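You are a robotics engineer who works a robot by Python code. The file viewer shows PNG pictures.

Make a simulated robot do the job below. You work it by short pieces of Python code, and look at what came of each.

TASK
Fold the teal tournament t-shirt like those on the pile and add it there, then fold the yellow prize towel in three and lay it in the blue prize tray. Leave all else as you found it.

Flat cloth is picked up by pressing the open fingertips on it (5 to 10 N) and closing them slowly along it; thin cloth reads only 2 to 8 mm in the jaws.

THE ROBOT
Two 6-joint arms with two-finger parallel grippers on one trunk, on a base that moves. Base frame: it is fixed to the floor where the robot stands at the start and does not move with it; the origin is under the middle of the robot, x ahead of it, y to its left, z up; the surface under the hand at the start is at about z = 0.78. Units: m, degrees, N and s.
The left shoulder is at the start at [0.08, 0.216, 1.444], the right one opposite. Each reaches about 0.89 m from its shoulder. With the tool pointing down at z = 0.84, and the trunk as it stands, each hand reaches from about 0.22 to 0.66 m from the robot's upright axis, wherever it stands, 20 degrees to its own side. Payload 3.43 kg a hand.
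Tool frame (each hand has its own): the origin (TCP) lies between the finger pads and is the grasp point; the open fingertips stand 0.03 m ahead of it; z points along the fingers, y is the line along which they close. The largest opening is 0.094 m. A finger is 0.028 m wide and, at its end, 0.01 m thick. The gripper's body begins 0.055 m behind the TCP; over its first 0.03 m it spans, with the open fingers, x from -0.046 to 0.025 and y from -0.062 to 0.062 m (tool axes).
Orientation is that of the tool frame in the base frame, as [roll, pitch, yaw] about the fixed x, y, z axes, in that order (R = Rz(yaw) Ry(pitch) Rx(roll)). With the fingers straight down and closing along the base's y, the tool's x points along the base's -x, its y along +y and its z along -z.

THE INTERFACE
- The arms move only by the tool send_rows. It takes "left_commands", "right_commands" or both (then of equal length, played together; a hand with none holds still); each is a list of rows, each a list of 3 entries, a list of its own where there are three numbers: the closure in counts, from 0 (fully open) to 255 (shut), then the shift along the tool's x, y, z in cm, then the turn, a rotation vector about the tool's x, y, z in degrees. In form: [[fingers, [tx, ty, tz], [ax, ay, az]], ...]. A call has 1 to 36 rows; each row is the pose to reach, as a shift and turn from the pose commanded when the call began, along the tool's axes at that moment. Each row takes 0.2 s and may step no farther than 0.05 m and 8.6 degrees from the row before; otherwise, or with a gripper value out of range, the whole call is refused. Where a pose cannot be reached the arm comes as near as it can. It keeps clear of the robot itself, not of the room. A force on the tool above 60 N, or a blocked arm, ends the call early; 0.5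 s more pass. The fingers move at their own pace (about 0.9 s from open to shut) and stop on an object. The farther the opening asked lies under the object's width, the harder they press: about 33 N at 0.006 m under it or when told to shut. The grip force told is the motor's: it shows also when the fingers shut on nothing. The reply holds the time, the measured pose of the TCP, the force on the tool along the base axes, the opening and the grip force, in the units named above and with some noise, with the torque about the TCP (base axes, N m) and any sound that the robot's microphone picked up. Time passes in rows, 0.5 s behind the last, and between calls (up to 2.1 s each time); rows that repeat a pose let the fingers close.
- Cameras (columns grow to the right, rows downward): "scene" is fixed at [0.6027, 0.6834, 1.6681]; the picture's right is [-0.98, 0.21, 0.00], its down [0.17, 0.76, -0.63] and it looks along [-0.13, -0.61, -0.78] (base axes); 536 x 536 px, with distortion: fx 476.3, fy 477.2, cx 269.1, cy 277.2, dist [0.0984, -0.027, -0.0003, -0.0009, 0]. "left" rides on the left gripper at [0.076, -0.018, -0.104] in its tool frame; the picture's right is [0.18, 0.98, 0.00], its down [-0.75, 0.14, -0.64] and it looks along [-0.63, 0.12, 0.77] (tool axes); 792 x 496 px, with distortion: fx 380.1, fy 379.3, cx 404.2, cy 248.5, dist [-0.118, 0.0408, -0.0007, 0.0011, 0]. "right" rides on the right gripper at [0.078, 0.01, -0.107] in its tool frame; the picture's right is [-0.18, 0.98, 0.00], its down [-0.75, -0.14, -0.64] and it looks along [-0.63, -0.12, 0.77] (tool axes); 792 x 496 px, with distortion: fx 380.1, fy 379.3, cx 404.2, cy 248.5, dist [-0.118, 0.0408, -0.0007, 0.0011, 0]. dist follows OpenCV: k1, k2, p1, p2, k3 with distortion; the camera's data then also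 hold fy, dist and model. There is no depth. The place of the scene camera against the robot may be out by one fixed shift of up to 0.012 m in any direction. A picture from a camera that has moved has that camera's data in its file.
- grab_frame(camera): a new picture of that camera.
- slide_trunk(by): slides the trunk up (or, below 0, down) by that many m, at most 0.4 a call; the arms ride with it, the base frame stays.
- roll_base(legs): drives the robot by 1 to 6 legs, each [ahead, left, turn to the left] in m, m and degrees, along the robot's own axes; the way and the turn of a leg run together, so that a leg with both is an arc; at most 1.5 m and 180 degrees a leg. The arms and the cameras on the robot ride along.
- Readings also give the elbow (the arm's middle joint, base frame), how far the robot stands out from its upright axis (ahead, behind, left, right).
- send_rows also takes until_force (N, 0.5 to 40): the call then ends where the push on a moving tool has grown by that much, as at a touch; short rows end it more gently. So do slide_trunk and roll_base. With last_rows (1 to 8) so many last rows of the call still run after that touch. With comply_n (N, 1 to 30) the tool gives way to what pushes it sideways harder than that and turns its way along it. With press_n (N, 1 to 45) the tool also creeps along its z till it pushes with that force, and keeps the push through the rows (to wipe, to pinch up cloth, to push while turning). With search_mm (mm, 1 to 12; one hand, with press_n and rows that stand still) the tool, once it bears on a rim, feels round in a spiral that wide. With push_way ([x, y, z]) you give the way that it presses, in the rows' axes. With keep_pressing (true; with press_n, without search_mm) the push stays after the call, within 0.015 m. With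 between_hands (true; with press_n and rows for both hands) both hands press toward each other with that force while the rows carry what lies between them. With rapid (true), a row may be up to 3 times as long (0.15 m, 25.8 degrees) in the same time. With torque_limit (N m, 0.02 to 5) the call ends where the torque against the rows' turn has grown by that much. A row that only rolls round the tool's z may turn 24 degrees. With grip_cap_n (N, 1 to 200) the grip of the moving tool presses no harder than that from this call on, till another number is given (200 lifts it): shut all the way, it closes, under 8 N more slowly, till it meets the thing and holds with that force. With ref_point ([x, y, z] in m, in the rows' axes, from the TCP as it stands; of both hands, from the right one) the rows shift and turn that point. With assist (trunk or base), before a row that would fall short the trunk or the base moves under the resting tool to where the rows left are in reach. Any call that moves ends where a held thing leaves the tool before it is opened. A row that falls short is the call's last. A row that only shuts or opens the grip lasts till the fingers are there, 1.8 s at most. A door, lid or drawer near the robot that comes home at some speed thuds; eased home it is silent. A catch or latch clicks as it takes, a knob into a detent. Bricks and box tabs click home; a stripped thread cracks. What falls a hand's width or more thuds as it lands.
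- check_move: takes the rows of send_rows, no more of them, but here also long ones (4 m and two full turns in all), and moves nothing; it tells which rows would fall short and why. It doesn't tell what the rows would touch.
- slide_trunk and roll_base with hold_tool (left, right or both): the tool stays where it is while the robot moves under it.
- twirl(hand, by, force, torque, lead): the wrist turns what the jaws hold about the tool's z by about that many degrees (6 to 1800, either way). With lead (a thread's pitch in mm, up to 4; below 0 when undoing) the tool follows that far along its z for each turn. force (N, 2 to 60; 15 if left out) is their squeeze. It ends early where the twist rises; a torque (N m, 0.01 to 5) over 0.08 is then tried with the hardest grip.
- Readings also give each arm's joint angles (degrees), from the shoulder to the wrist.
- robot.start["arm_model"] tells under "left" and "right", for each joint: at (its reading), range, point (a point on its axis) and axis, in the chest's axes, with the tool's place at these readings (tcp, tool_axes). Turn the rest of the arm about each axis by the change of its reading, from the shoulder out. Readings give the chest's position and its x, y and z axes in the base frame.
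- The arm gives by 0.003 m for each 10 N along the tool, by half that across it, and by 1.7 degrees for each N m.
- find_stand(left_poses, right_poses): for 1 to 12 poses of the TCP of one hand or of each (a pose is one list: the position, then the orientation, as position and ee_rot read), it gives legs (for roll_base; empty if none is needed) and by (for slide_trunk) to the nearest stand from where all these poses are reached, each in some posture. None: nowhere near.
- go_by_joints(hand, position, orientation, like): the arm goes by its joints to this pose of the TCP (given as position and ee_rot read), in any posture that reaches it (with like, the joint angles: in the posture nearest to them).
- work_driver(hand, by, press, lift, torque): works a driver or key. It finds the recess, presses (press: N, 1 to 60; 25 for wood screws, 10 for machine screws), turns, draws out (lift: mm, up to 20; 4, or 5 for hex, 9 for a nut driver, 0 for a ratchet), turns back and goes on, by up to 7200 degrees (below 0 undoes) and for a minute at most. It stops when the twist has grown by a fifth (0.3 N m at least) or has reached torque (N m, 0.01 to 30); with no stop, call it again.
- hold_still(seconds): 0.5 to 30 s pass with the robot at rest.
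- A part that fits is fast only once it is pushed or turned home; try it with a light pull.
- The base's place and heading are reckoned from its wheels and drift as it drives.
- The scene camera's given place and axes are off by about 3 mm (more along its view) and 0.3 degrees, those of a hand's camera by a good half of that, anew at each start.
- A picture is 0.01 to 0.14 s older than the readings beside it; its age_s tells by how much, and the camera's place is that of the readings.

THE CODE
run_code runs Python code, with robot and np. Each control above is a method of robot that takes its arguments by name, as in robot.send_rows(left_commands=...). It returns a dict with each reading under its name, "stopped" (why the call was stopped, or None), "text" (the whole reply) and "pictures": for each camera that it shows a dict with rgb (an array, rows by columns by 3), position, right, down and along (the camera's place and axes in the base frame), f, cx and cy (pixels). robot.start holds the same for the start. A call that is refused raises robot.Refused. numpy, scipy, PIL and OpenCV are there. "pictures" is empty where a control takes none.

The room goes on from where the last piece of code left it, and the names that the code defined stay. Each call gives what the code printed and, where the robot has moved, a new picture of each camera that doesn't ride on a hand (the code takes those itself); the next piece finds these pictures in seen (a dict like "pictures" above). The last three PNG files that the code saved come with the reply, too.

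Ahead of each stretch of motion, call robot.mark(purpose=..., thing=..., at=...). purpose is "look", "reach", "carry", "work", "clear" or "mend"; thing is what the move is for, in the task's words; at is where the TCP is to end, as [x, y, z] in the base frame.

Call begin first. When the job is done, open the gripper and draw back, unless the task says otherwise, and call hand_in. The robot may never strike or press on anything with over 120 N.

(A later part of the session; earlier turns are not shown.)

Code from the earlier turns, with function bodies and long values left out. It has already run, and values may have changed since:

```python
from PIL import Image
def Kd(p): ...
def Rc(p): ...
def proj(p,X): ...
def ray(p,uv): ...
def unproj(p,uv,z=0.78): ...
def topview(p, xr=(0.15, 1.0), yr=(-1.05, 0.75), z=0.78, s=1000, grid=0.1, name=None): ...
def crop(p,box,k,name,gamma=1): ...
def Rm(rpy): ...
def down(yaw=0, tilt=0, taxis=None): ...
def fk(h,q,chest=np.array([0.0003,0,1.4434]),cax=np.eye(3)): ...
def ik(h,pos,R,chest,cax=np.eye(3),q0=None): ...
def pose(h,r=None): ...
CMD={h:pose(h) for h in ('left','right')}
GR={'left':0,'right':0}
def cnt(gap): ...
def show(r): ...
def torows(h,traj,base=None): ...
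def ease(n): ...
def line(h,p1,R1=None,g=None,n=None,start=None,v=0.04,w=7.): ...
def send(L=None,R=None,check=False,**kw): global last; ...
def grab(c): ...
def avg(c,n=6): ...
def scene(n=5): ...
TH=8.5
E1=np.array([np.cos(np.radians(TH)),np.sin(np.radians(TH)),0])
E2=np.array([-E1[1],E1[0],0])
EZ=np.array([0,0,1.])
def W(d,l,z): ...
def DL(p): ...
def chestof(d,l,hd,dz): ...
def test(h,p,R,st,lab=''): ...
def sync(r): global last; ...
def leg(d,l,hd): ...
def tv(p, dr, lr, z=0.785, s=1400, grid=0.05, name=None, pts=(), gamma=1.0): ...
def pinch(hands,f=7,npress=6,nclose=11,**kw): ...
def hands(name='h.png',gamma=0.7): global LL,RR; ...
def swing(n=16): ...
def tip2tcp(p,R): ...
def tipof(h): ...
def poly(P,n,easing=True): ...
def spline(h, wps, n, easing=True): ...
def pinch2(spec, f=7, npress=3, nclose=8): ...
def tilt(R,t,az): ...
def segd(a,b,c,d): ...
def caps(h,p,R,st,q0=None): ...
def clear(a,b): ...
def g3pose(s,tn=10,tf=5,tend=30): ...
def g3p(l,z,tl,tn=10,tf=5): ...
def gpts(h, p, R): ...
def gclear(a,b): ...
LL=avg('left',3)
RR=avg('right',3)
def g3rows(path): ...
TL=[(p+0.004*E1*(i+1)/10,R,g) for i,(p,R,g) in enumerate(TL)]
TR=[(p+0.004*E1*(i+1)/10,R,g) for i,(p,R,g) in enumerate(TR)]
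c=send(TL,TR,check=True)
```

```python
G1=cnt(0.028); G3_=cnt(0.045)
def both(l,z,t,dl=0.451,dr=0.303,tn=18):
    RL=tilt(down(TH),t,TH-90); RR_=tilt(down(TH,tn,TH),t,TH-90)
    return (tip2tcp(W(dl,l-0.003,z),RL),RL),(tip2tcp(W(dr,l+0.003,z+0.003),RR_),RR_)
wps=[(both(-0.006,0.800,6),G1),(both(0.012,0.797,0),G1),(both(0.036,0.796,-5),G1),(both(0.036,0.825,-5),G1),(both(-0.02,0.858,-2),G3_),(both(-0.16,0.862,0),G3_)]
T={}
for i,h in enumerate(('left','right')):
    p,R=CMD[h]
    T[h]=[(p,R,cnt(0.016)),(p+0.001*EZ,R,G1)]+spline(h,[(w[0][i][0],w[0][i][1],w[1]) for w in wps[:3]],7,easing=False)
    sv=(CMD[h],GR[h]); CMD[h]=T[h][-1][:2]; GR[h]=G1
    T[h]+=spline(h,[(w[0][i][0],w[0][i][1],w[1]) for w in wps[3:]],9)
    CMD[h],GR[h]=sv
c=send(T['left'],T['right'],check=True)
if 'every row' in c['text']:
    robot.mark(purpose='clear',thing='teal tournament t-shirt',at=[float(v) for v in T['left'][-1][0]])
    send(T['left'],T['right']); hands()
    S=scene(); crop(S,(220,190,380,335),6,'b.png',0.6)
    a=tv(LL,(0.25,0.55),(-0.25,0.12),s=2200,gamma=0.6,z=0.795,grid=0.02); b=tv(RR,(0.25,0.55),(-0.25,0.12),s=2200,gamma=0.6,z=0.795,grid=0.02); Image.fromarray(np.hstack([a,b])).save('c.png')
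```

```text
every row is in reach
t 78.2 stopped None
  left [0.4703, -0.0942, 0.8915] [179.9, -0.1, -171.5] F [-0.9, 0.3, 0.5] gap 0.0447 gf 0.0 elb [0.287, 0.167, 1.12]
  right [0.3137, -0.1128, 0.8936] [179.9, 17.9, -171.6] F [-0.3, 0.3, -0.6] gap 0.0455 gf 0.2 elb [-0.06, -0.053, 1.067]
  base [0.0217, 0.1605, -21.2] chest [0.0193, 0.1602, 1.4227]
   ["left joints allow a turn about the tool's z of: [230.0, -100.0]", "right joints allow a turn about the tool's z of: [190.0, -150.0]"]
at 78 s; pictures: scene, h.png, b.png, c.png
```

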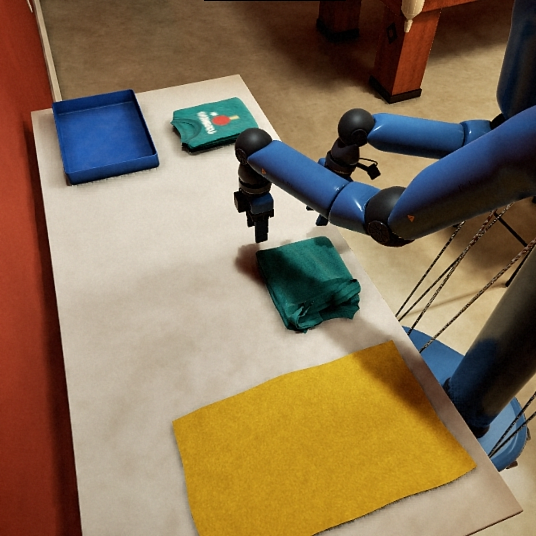

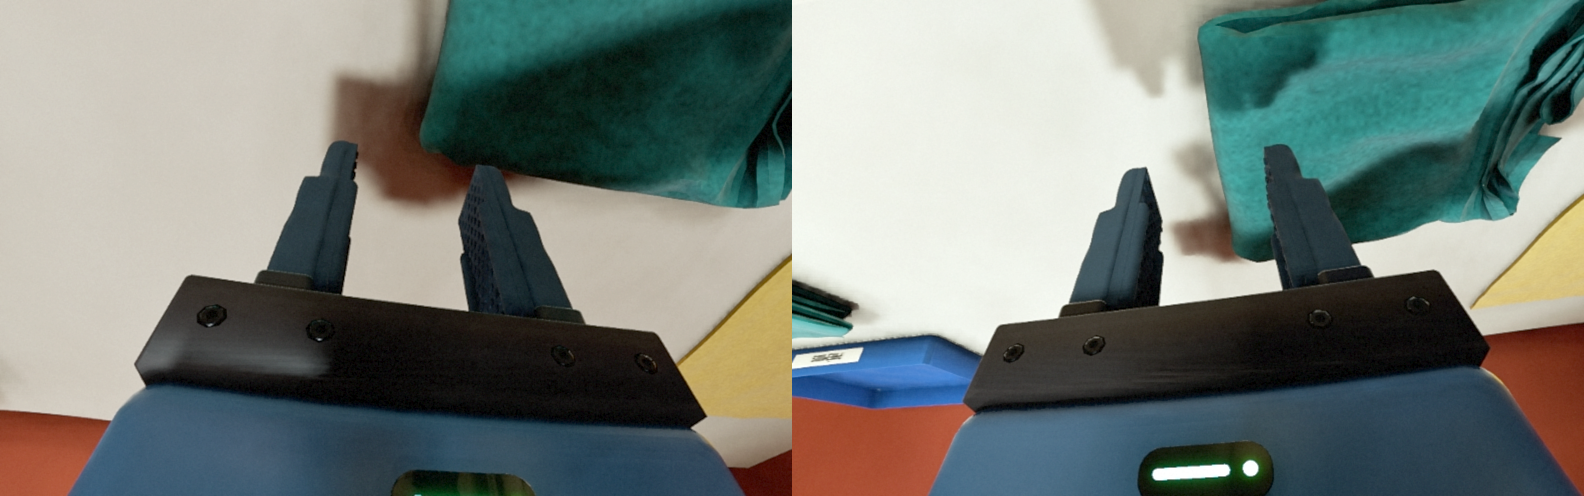

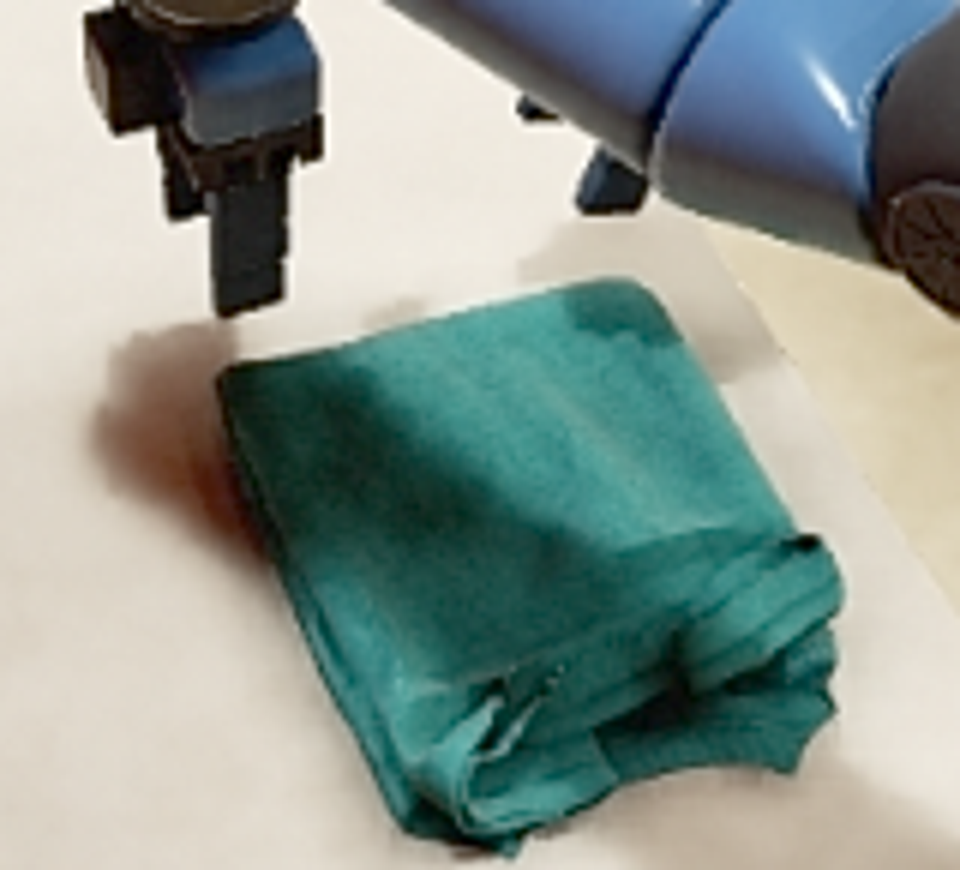

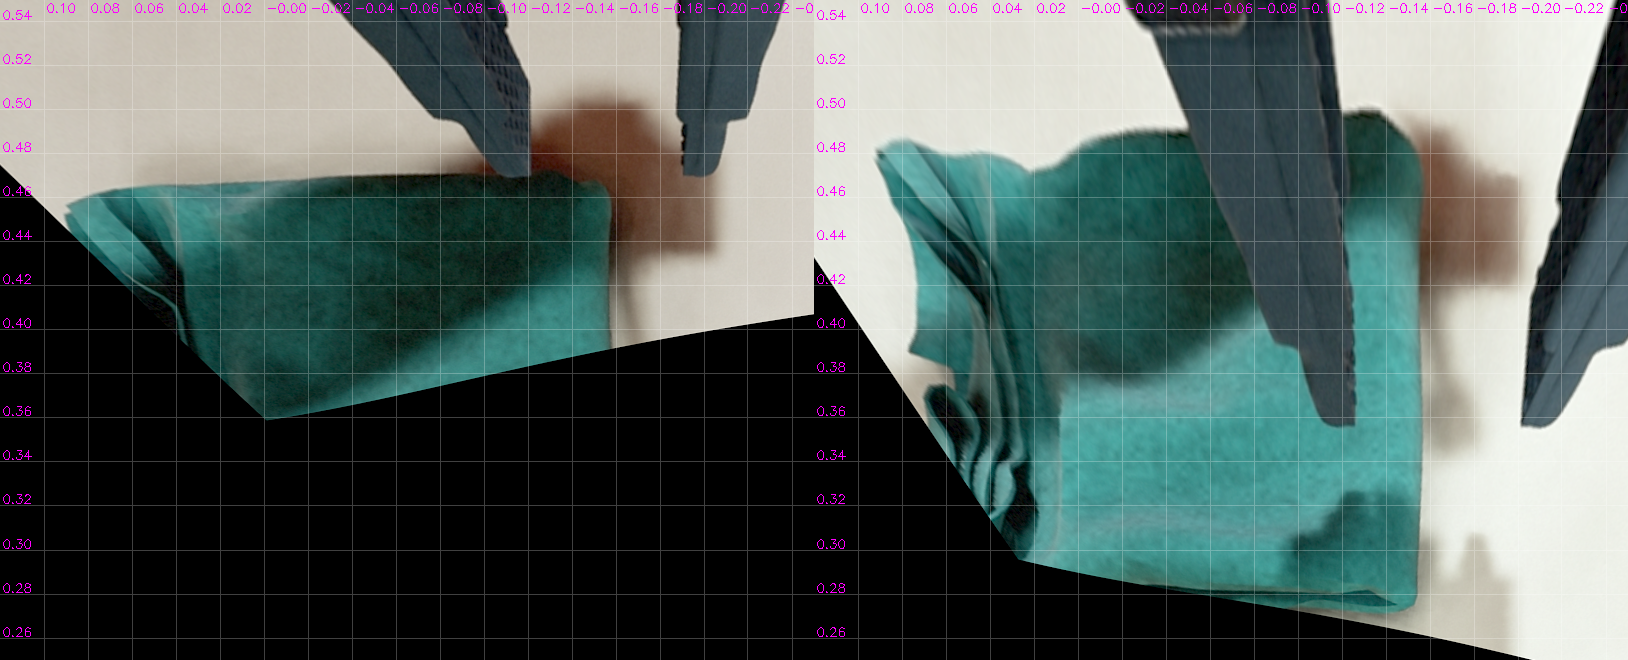

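```python
LL=avg('left',5); RR=avg('right',5); S=scene(10)
crop(RR,(560,0,792,260),5,'a.png',0.7)
crop(S,(245,225,375,345),9,'b.png',0.6)
tv(S,(0.22,0.55),(-0.25,0.2),name='c.png',z=0.785,s=2600,gamma=0.6,grid=0.02)
```

```text
at 78 s; pictures: a.png, b.png, c.png
```

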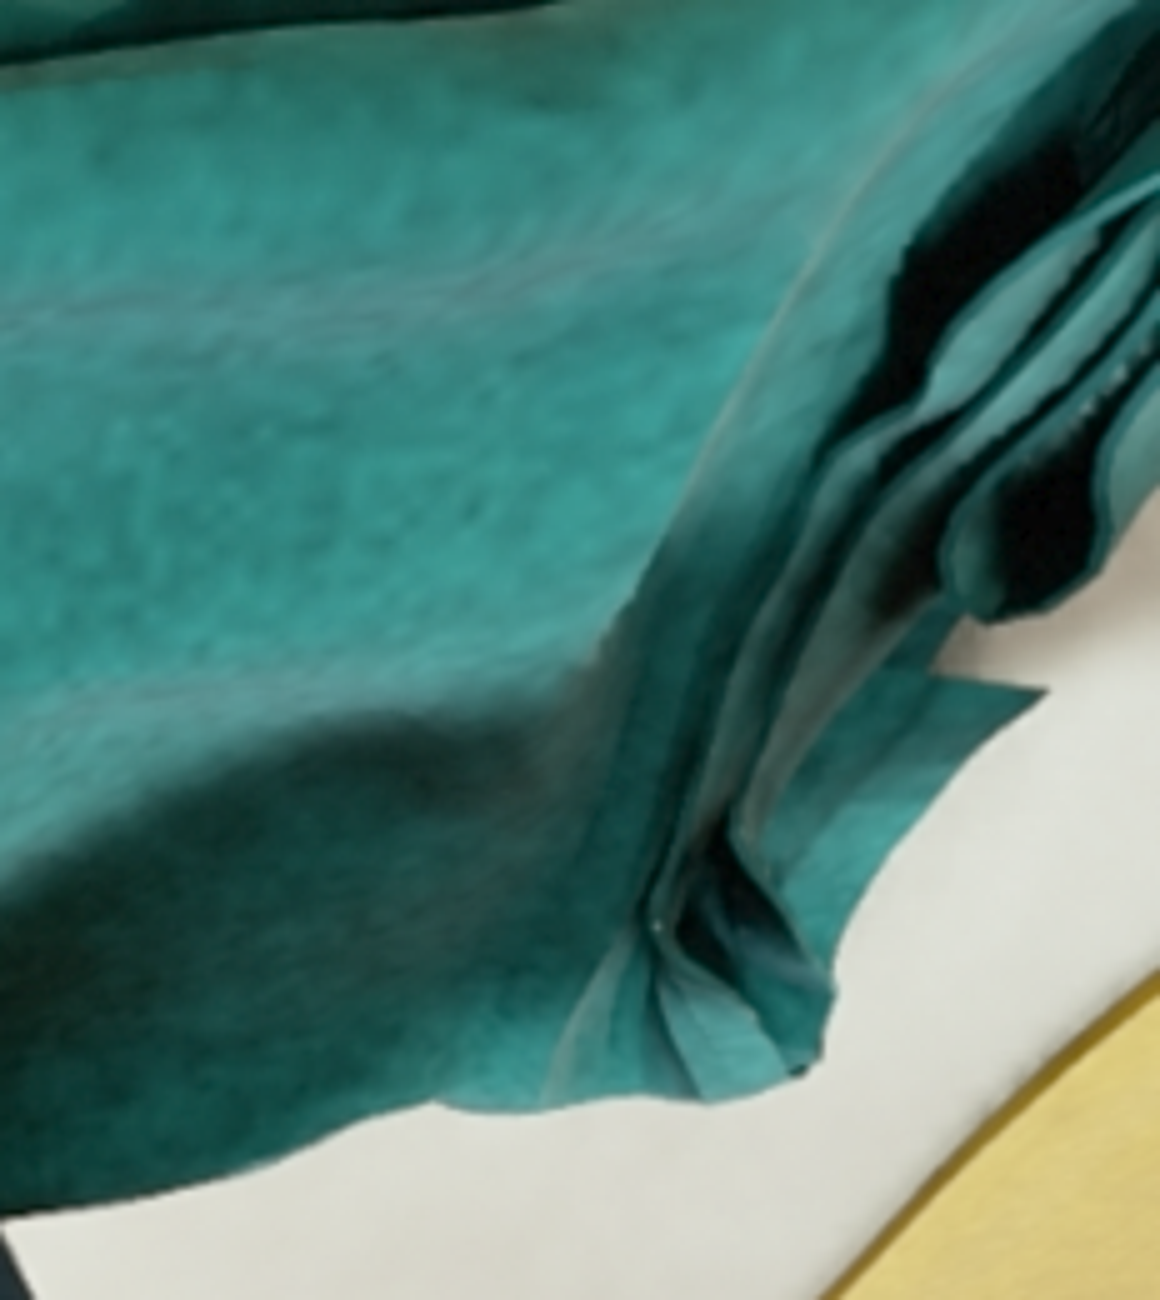

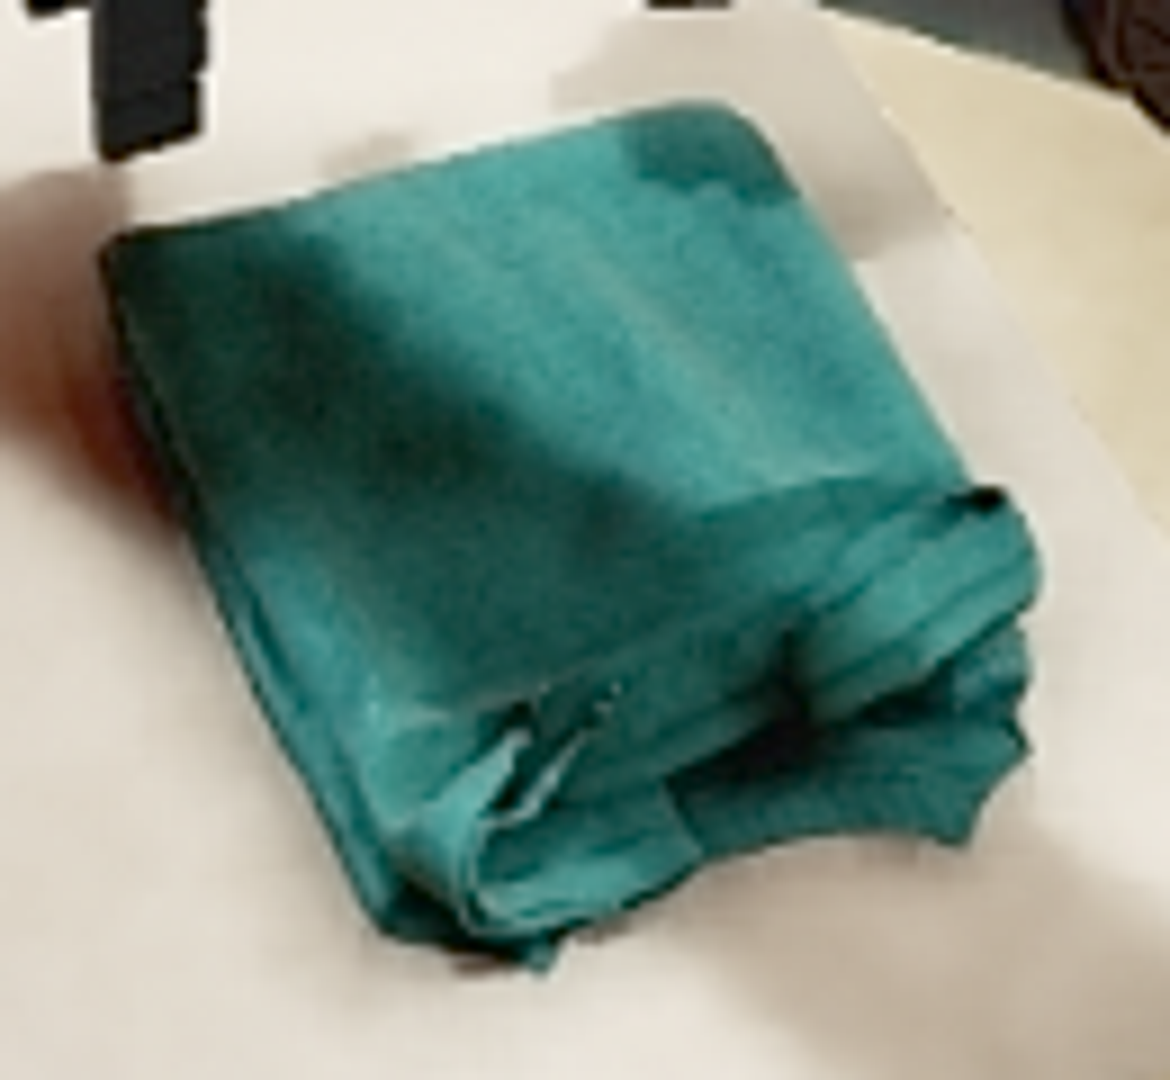

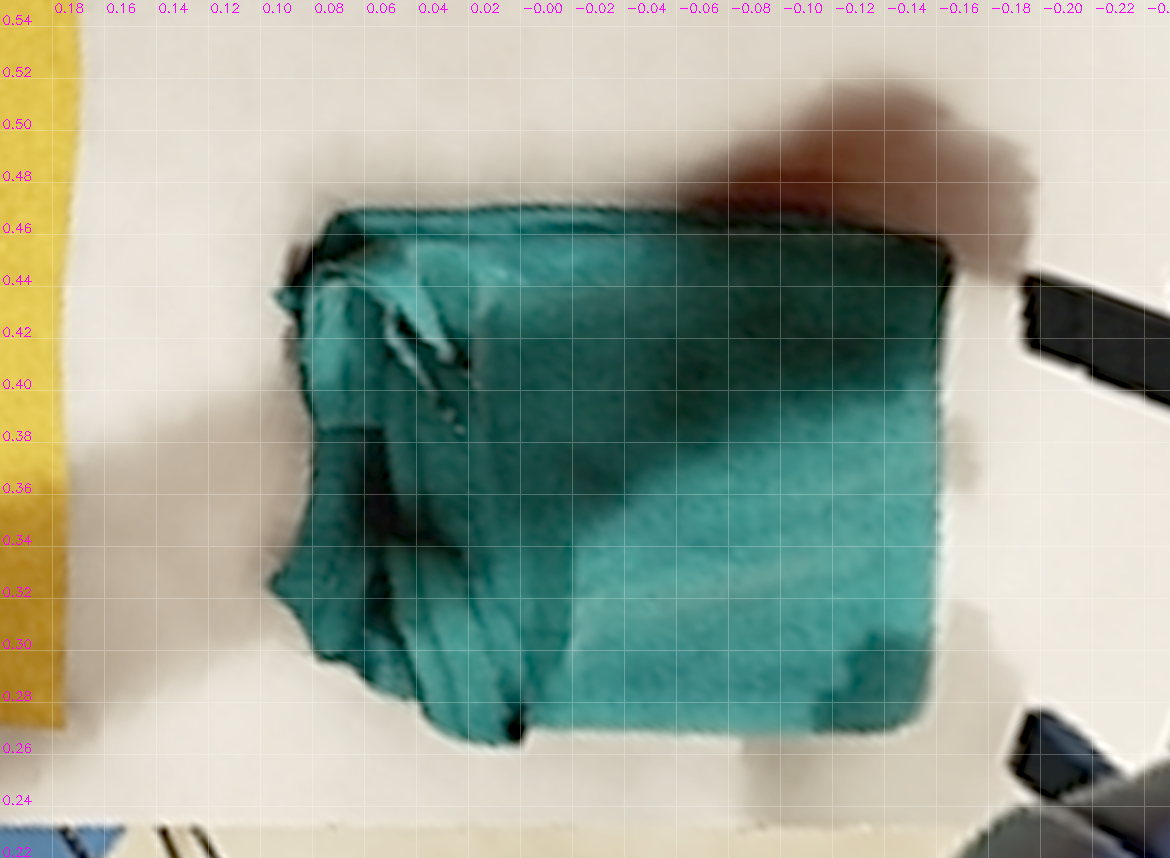

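```python
def spreadpose(h,gap,t,lh=-0.017,z=0.794):
    d,tn=(0.443,0) if h=='left' else (0.313,22)
    R=tilt(down(TH,tn,TH),t,TH+90)
    y=R.apply([0,1,0]); y=y*np.sign(y@E2)
    hold=W(d,lh,z+(0.004 if h=='right' else 0))
    return tip2tcp(hold+y*(gap/2+0.005),R),R
T={}
for h in ('left','right'):
    p,R=spreadpose(h,0,7)
    T[h]=spline(h,[(p+0.05*EZ-0.03*E2,R,255),(p+0.02*EZ,R,255),(p,R,255)],9)
print(min(gclear(a,b) for a,b in zip(T['left'],T['right'])))
c=send(T['left']+[(*spreadpose('left',0.094,7),0),(*spreadpose('left',0.094,1),0)],T['right']+[(*spreadpose('right',0.094,7),0),(*spreadpose('right',0.094,1),0)],check=True)
if 'every row' in c['text']:
    robot.mark(purpose='mend',thing='teal tournament t-shirt',at=[float(v) for v in T['left'][-1][0]])
    send(T['left'],T['right']); hands()
```

```text
0.02572753466673335
every row is in reach
t 80.3 stopped None
  left [0.4411, 0.0503, 0.8241] [173.0, -0.1, -171.6] F [-1.5, -1.5, 1.8] gap 0.0 gf 23.1 elb [0.234, 0.262, 1.071]
  right [0.3006, 0.0286, 0.8261] [172.7, 21.9, -174.4] F [-0.5, 1.0, 2.8] gap 0.0 gf 25.7 elb [-0.073, -0.097, 1.071]
  base [0.0218, 0.1605, -21.2] chest [0.0192, 0.1599, 1.4228]
   ["left joints allow a turn about the tool's z of: [220.0, -110.0]", "right joints allow a turn about the tool's z of: [160.0, -180.0]"]
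at 81 s; pictures: scene, h.png
```

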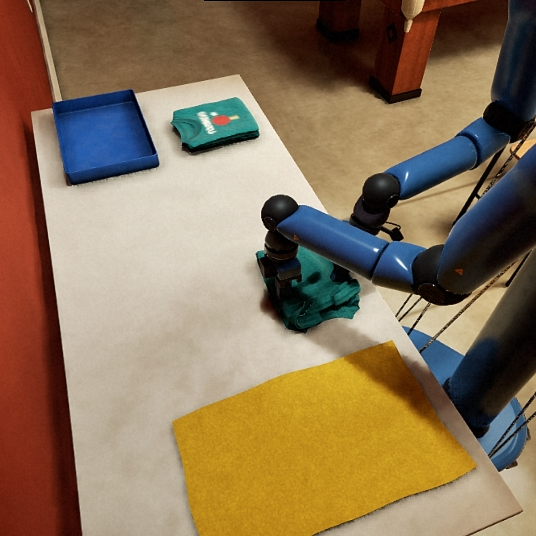

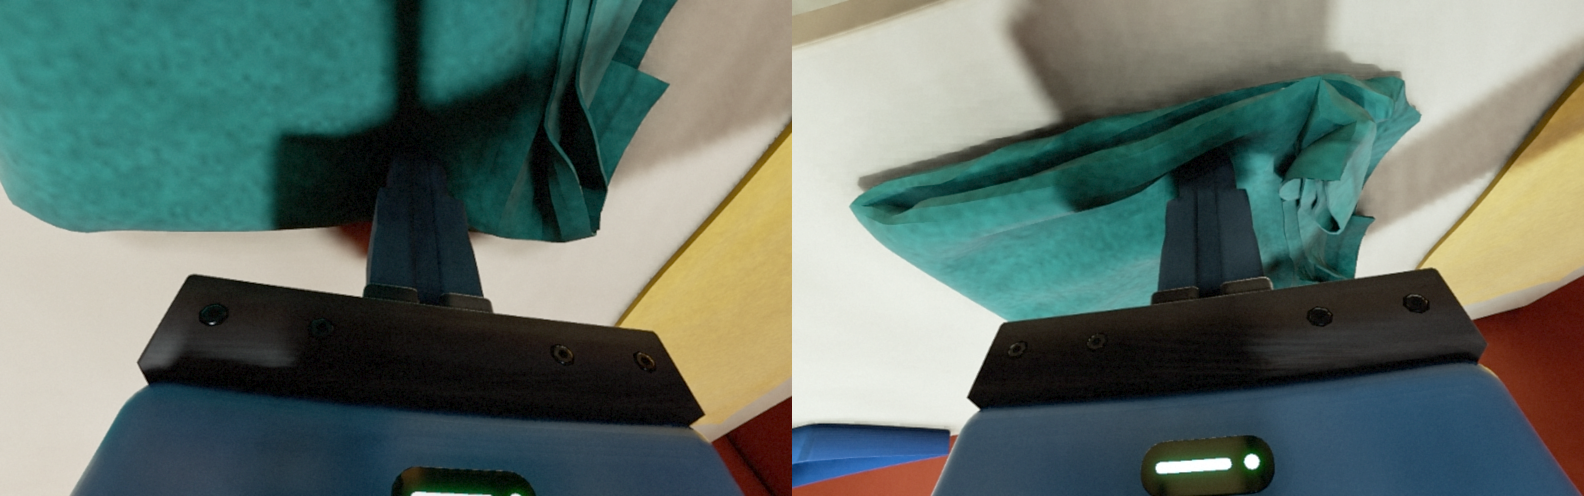

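```python
T={}
gaps=np.linspace(0,0.088,10)[1:]
for h in ('left','right'):
    T[h]=[(*spreadpose(h,0,7),255)]*3
    prev=0
    for g in gaps:
        T[h].append((*spreadpose(h,prev,7),cnt(g))); prev=g
    T[h]+=[(*spreadpose(h,prev,5),cnt(prev)),(*spreadpose(h,prev,2),cnt(prev)),(*spreadpose(h,prev,0),cnt(prev))]
robot.mark(purpose='mend',thing='teal tournament t-shirt',at=[float(v) for v in T['left'][-1][0]])
send(T['left'],T['right'],press_n=7); hands()
S=scene(); crop(S,(245,225,385,355),7,'b.png',0.6)
```

```text
t 84.9 stopped None
  left [0.4338, 0.0983, 0.8205] [-179.7, 0.0, -171.6] F [-0.1, -1.0, 3.7] gap 0.0882 gf 0.4 elb [0.196, 0.311, 1.0599]
  right [0.2952, 0.0766, 0.8218] [-179.9, 22.3, -171.4] F [0.5, 0.3, 3.9] gap 0.0882 gf 0.2 elb [-0.044, -0.109, 1.066]
  base [0.0218, 0.1605, -21.2] chest [0.0189, 0.1602, 1.4227]
   ["left joints allow a turn about the tool's z of: [220.0, -120.0]", "right joints allow a turn about the tool's z of: [140.0, -200.0]"]
at 85 s; pictures: scene, h.png, b.png
```

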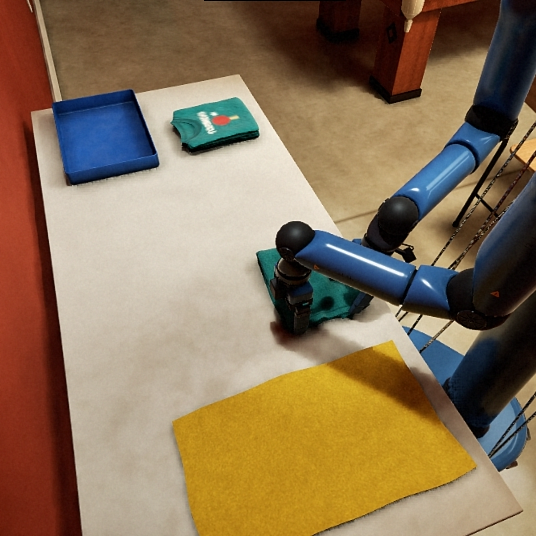

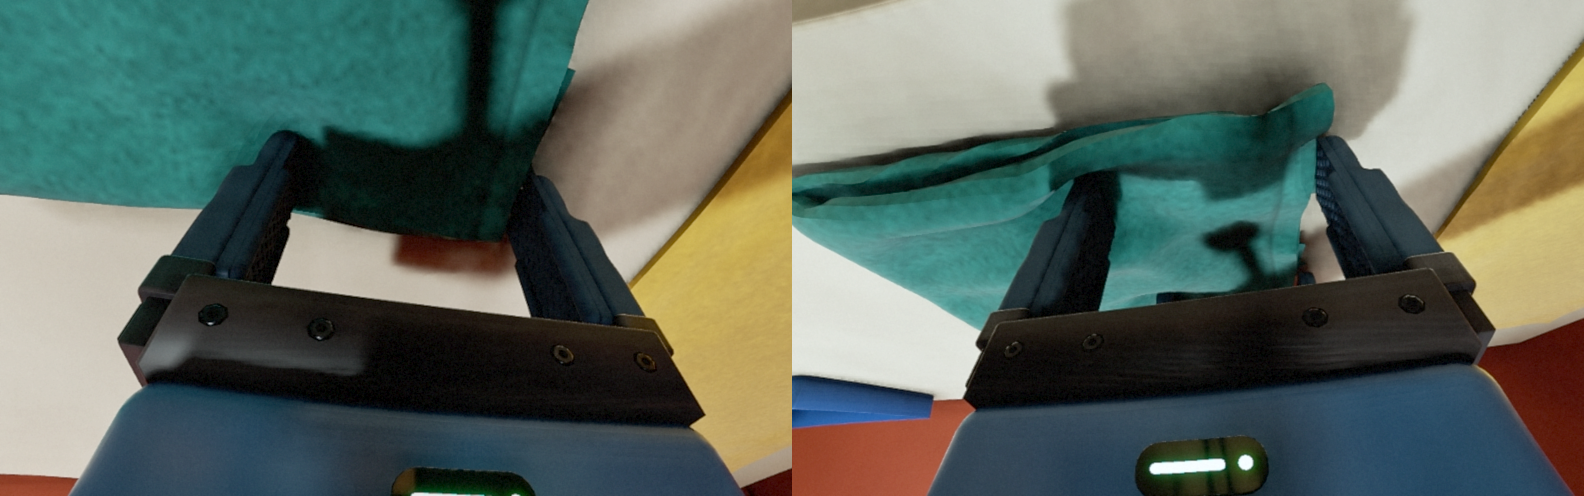

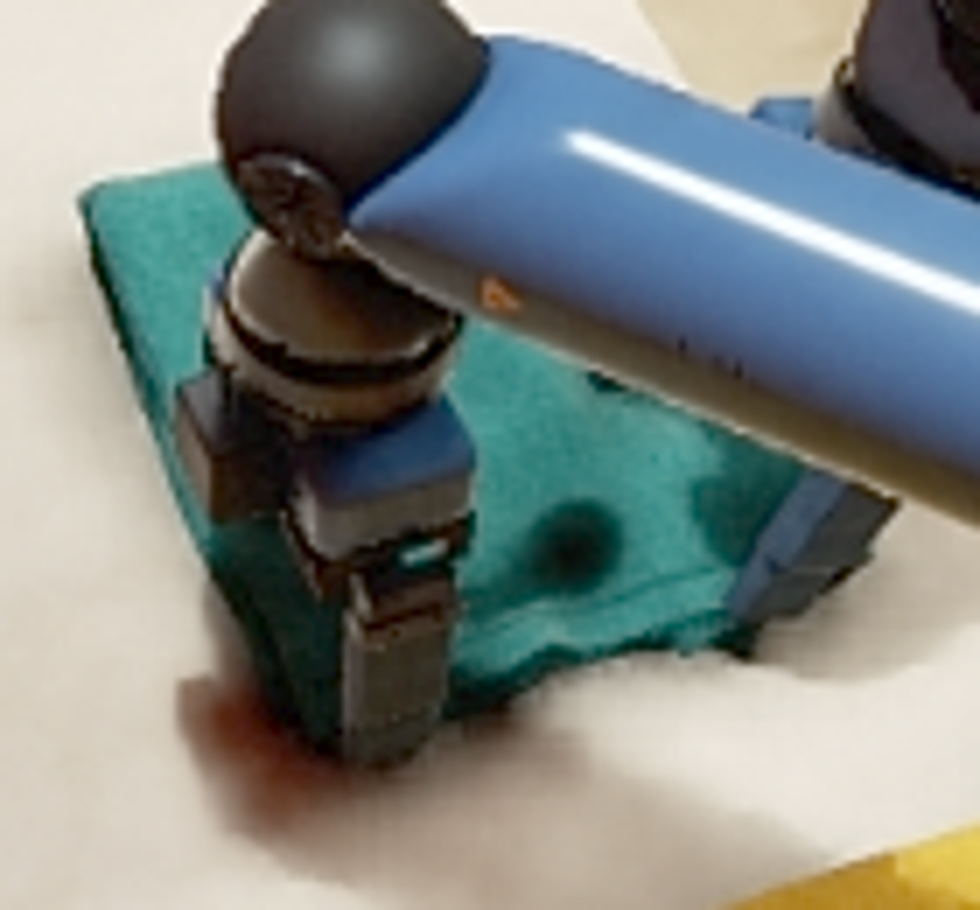

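```python
G4=cnt(0.042)
tg=both(-0.143,0.835,0,dl=0.445,dr=0.305,tn=19)
T={}
for i,h in enumerate(('left','right')):
    p,R=CMD[h]
    T[h]=spline(h,[(p+0.025*EZ+0.002*E2,R,GR[h]),(p+0.05*EZ-0.04*E2,tg[i][1],G4),(tg[i][0],tg[i][1],G4)],9)
c=send(T['left'],T['right'],check=True)
if 'every row' in c['text']:
    robot.mark(purpose='reach',thing='teal tournament t-shirt',at=[float(v) for v in T['left'][-1][0]])
    send(T['left'],T['right']); hands()
    S=scene(8); crop(S,(245,225,385,355),7,'b.png',0.6)
    a=tv(LL,(0.25,0.55),(-0.25,0.12),s=2200,gamma=0.6,z=0.795,grid=0.02); b=tv(RR,(0.25,0.55),(-0.25,0.12),s=2200,gamma=0.6,z=0.795,grid=0.02); Image.fromarray(np.hstack([a,b])).save('c.png')
```

```text
every row is in reach
t 87.6 stopped None
  left [0.4618, -0.0792, 0.8625] [179.6, 0.0, -171.4] F [-1.1, -0.1, 2.0] gap 0.0426 gf 0.0 elb [0.28, 0.179, 1.111]
  right [0.3129, -0.0949, 0.8652] [179.7, 18.7, -171.4] F [0.8, 0.7, 0.4] gap 0.0418 gf 0.1 elb [-0.068, -0.057, 1.069]
  base [0.0217, 0.1605, -21.2] chest [0.0193, 0.1601, 1.4227]
   ["left joints allow a turn about the tool's z of: [230.0, -100.0]", "right joints allow a turn about the tool's z of: [190.0, -150.0]"]
at 88 s; pictures: scene, h.png, b.png, c.png
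```

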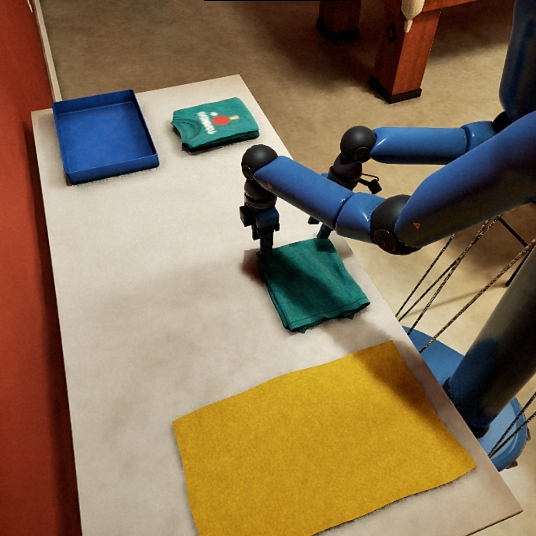

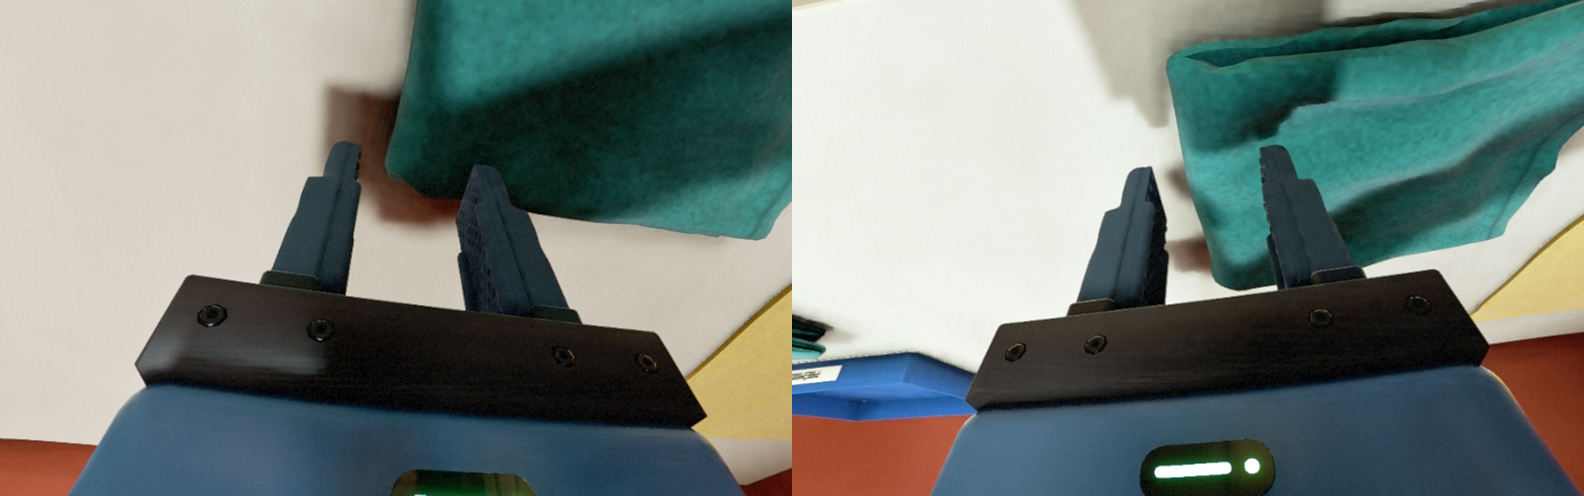

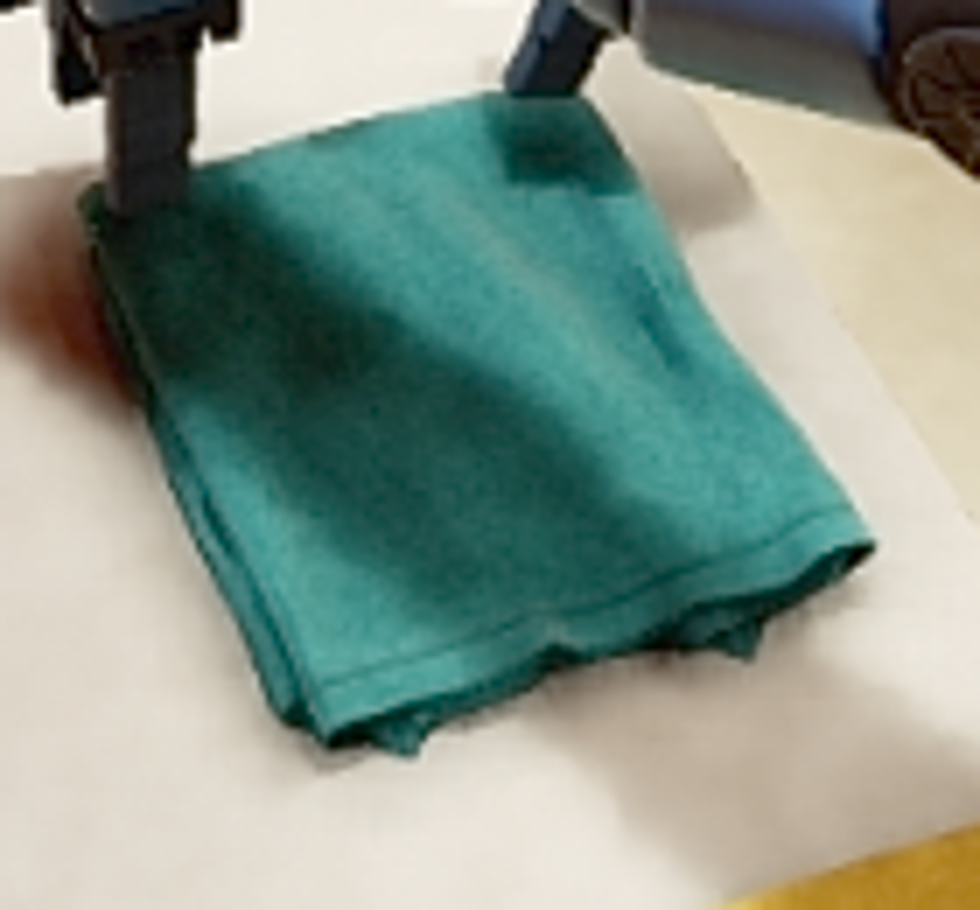

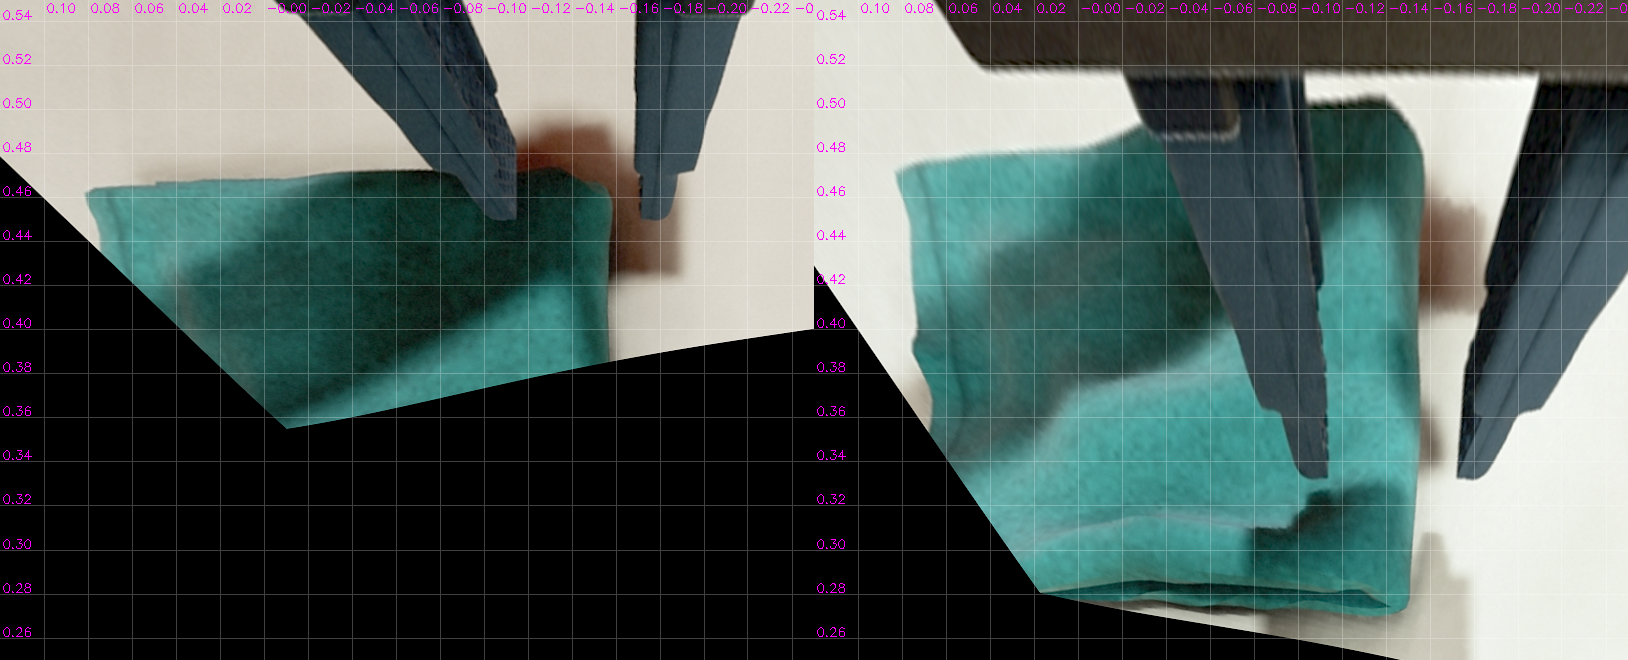

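```python
tg=both(-0.144,0.7925,0,dl=0.444,dr=0.304,tn=19)
robot.mark(purpose='reach',thing='teal tournament t-shirt',at=[float(v) for v in tg[0][0]])
send(line('left',*tg[0],n=4),line('right',*tg[1],n=4))
hands('h0.png')
pinch2({'left':0.015*E2,'right':0.015*E2},f=6,npress=3,nclose=8)
hands()
LL=avg('left',3); RR=avg('right',3)
a=Image.fromarray((255*(LL['rgb']/255.)**0.45).astype(np.uint8)).crop((290,0,560,270)).resize((900,900),Image.BICUBIC)
b=Image.fromarray((255*(RR['rgb']/255.)**0.6).astype(np.uint8)).crop((310,40,530,260)).resize((900,900),Image.BICUBIC)
Image.fromarray(np.hstack([np.array(a),np.array(b)])).save('a.png')
print(DL(tipof('left')),DL(tipof('right')))
```

```text
t 88.9 stopped None
  left [0.461, -0.08, 0.8207] [179.5, 0.0, -171.4] F [-0.6, -0.8, 3.0] gap 0.0426 gf 0.0 elb [0.286, 0.169, 1.118]
  right [0.3116, -0.095, 0.8226] [179.7, 18.7, -171.4] F [1.0, -0.3, 3.6] gap 0.0418 gf 0.0 elb [-0.065, -0.057, 1.068]
  base [0.0217, 0.1605, -21.2] chest [0.019, 0.1604, 1.4228]
   ["left joints allow a turn about the tool's z of: [230.0, -100.0]", "right joints allow a turn about the tool's z of: [190.0, -150.0]"]
t 92.0 stopped None
  left [0.4584, -0.0662, 0.8187] [179.7, 0.1, -171.5] F [-1.5, -2.7, 5.4] gap 0.007 gf 16.6 elb [0.279, 0.183, 1.109]
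  right [0.3107, -0.0804, 0.821] [-179.9, 18.9, -171.3] F [0.8, -0.9, 5.6] gap 0.0061 gf 16.1 elb [-0.068, -0.062, 1.069]
  base [0.0217, 0.1605, -21.2] chest [0.0183, 0.1605, 1.4227]
   ["left joints allow a turn about the tool's z of: [230.0, -110.0]", "right joints allow a turn about the tool's z of: [180.0, -150.0]"]
[ 0.444 -0.133  0.789] [ 0.305 -0.125  0.793]
at 92 s; pictures: scene, h0.png, h.png, a.png
```

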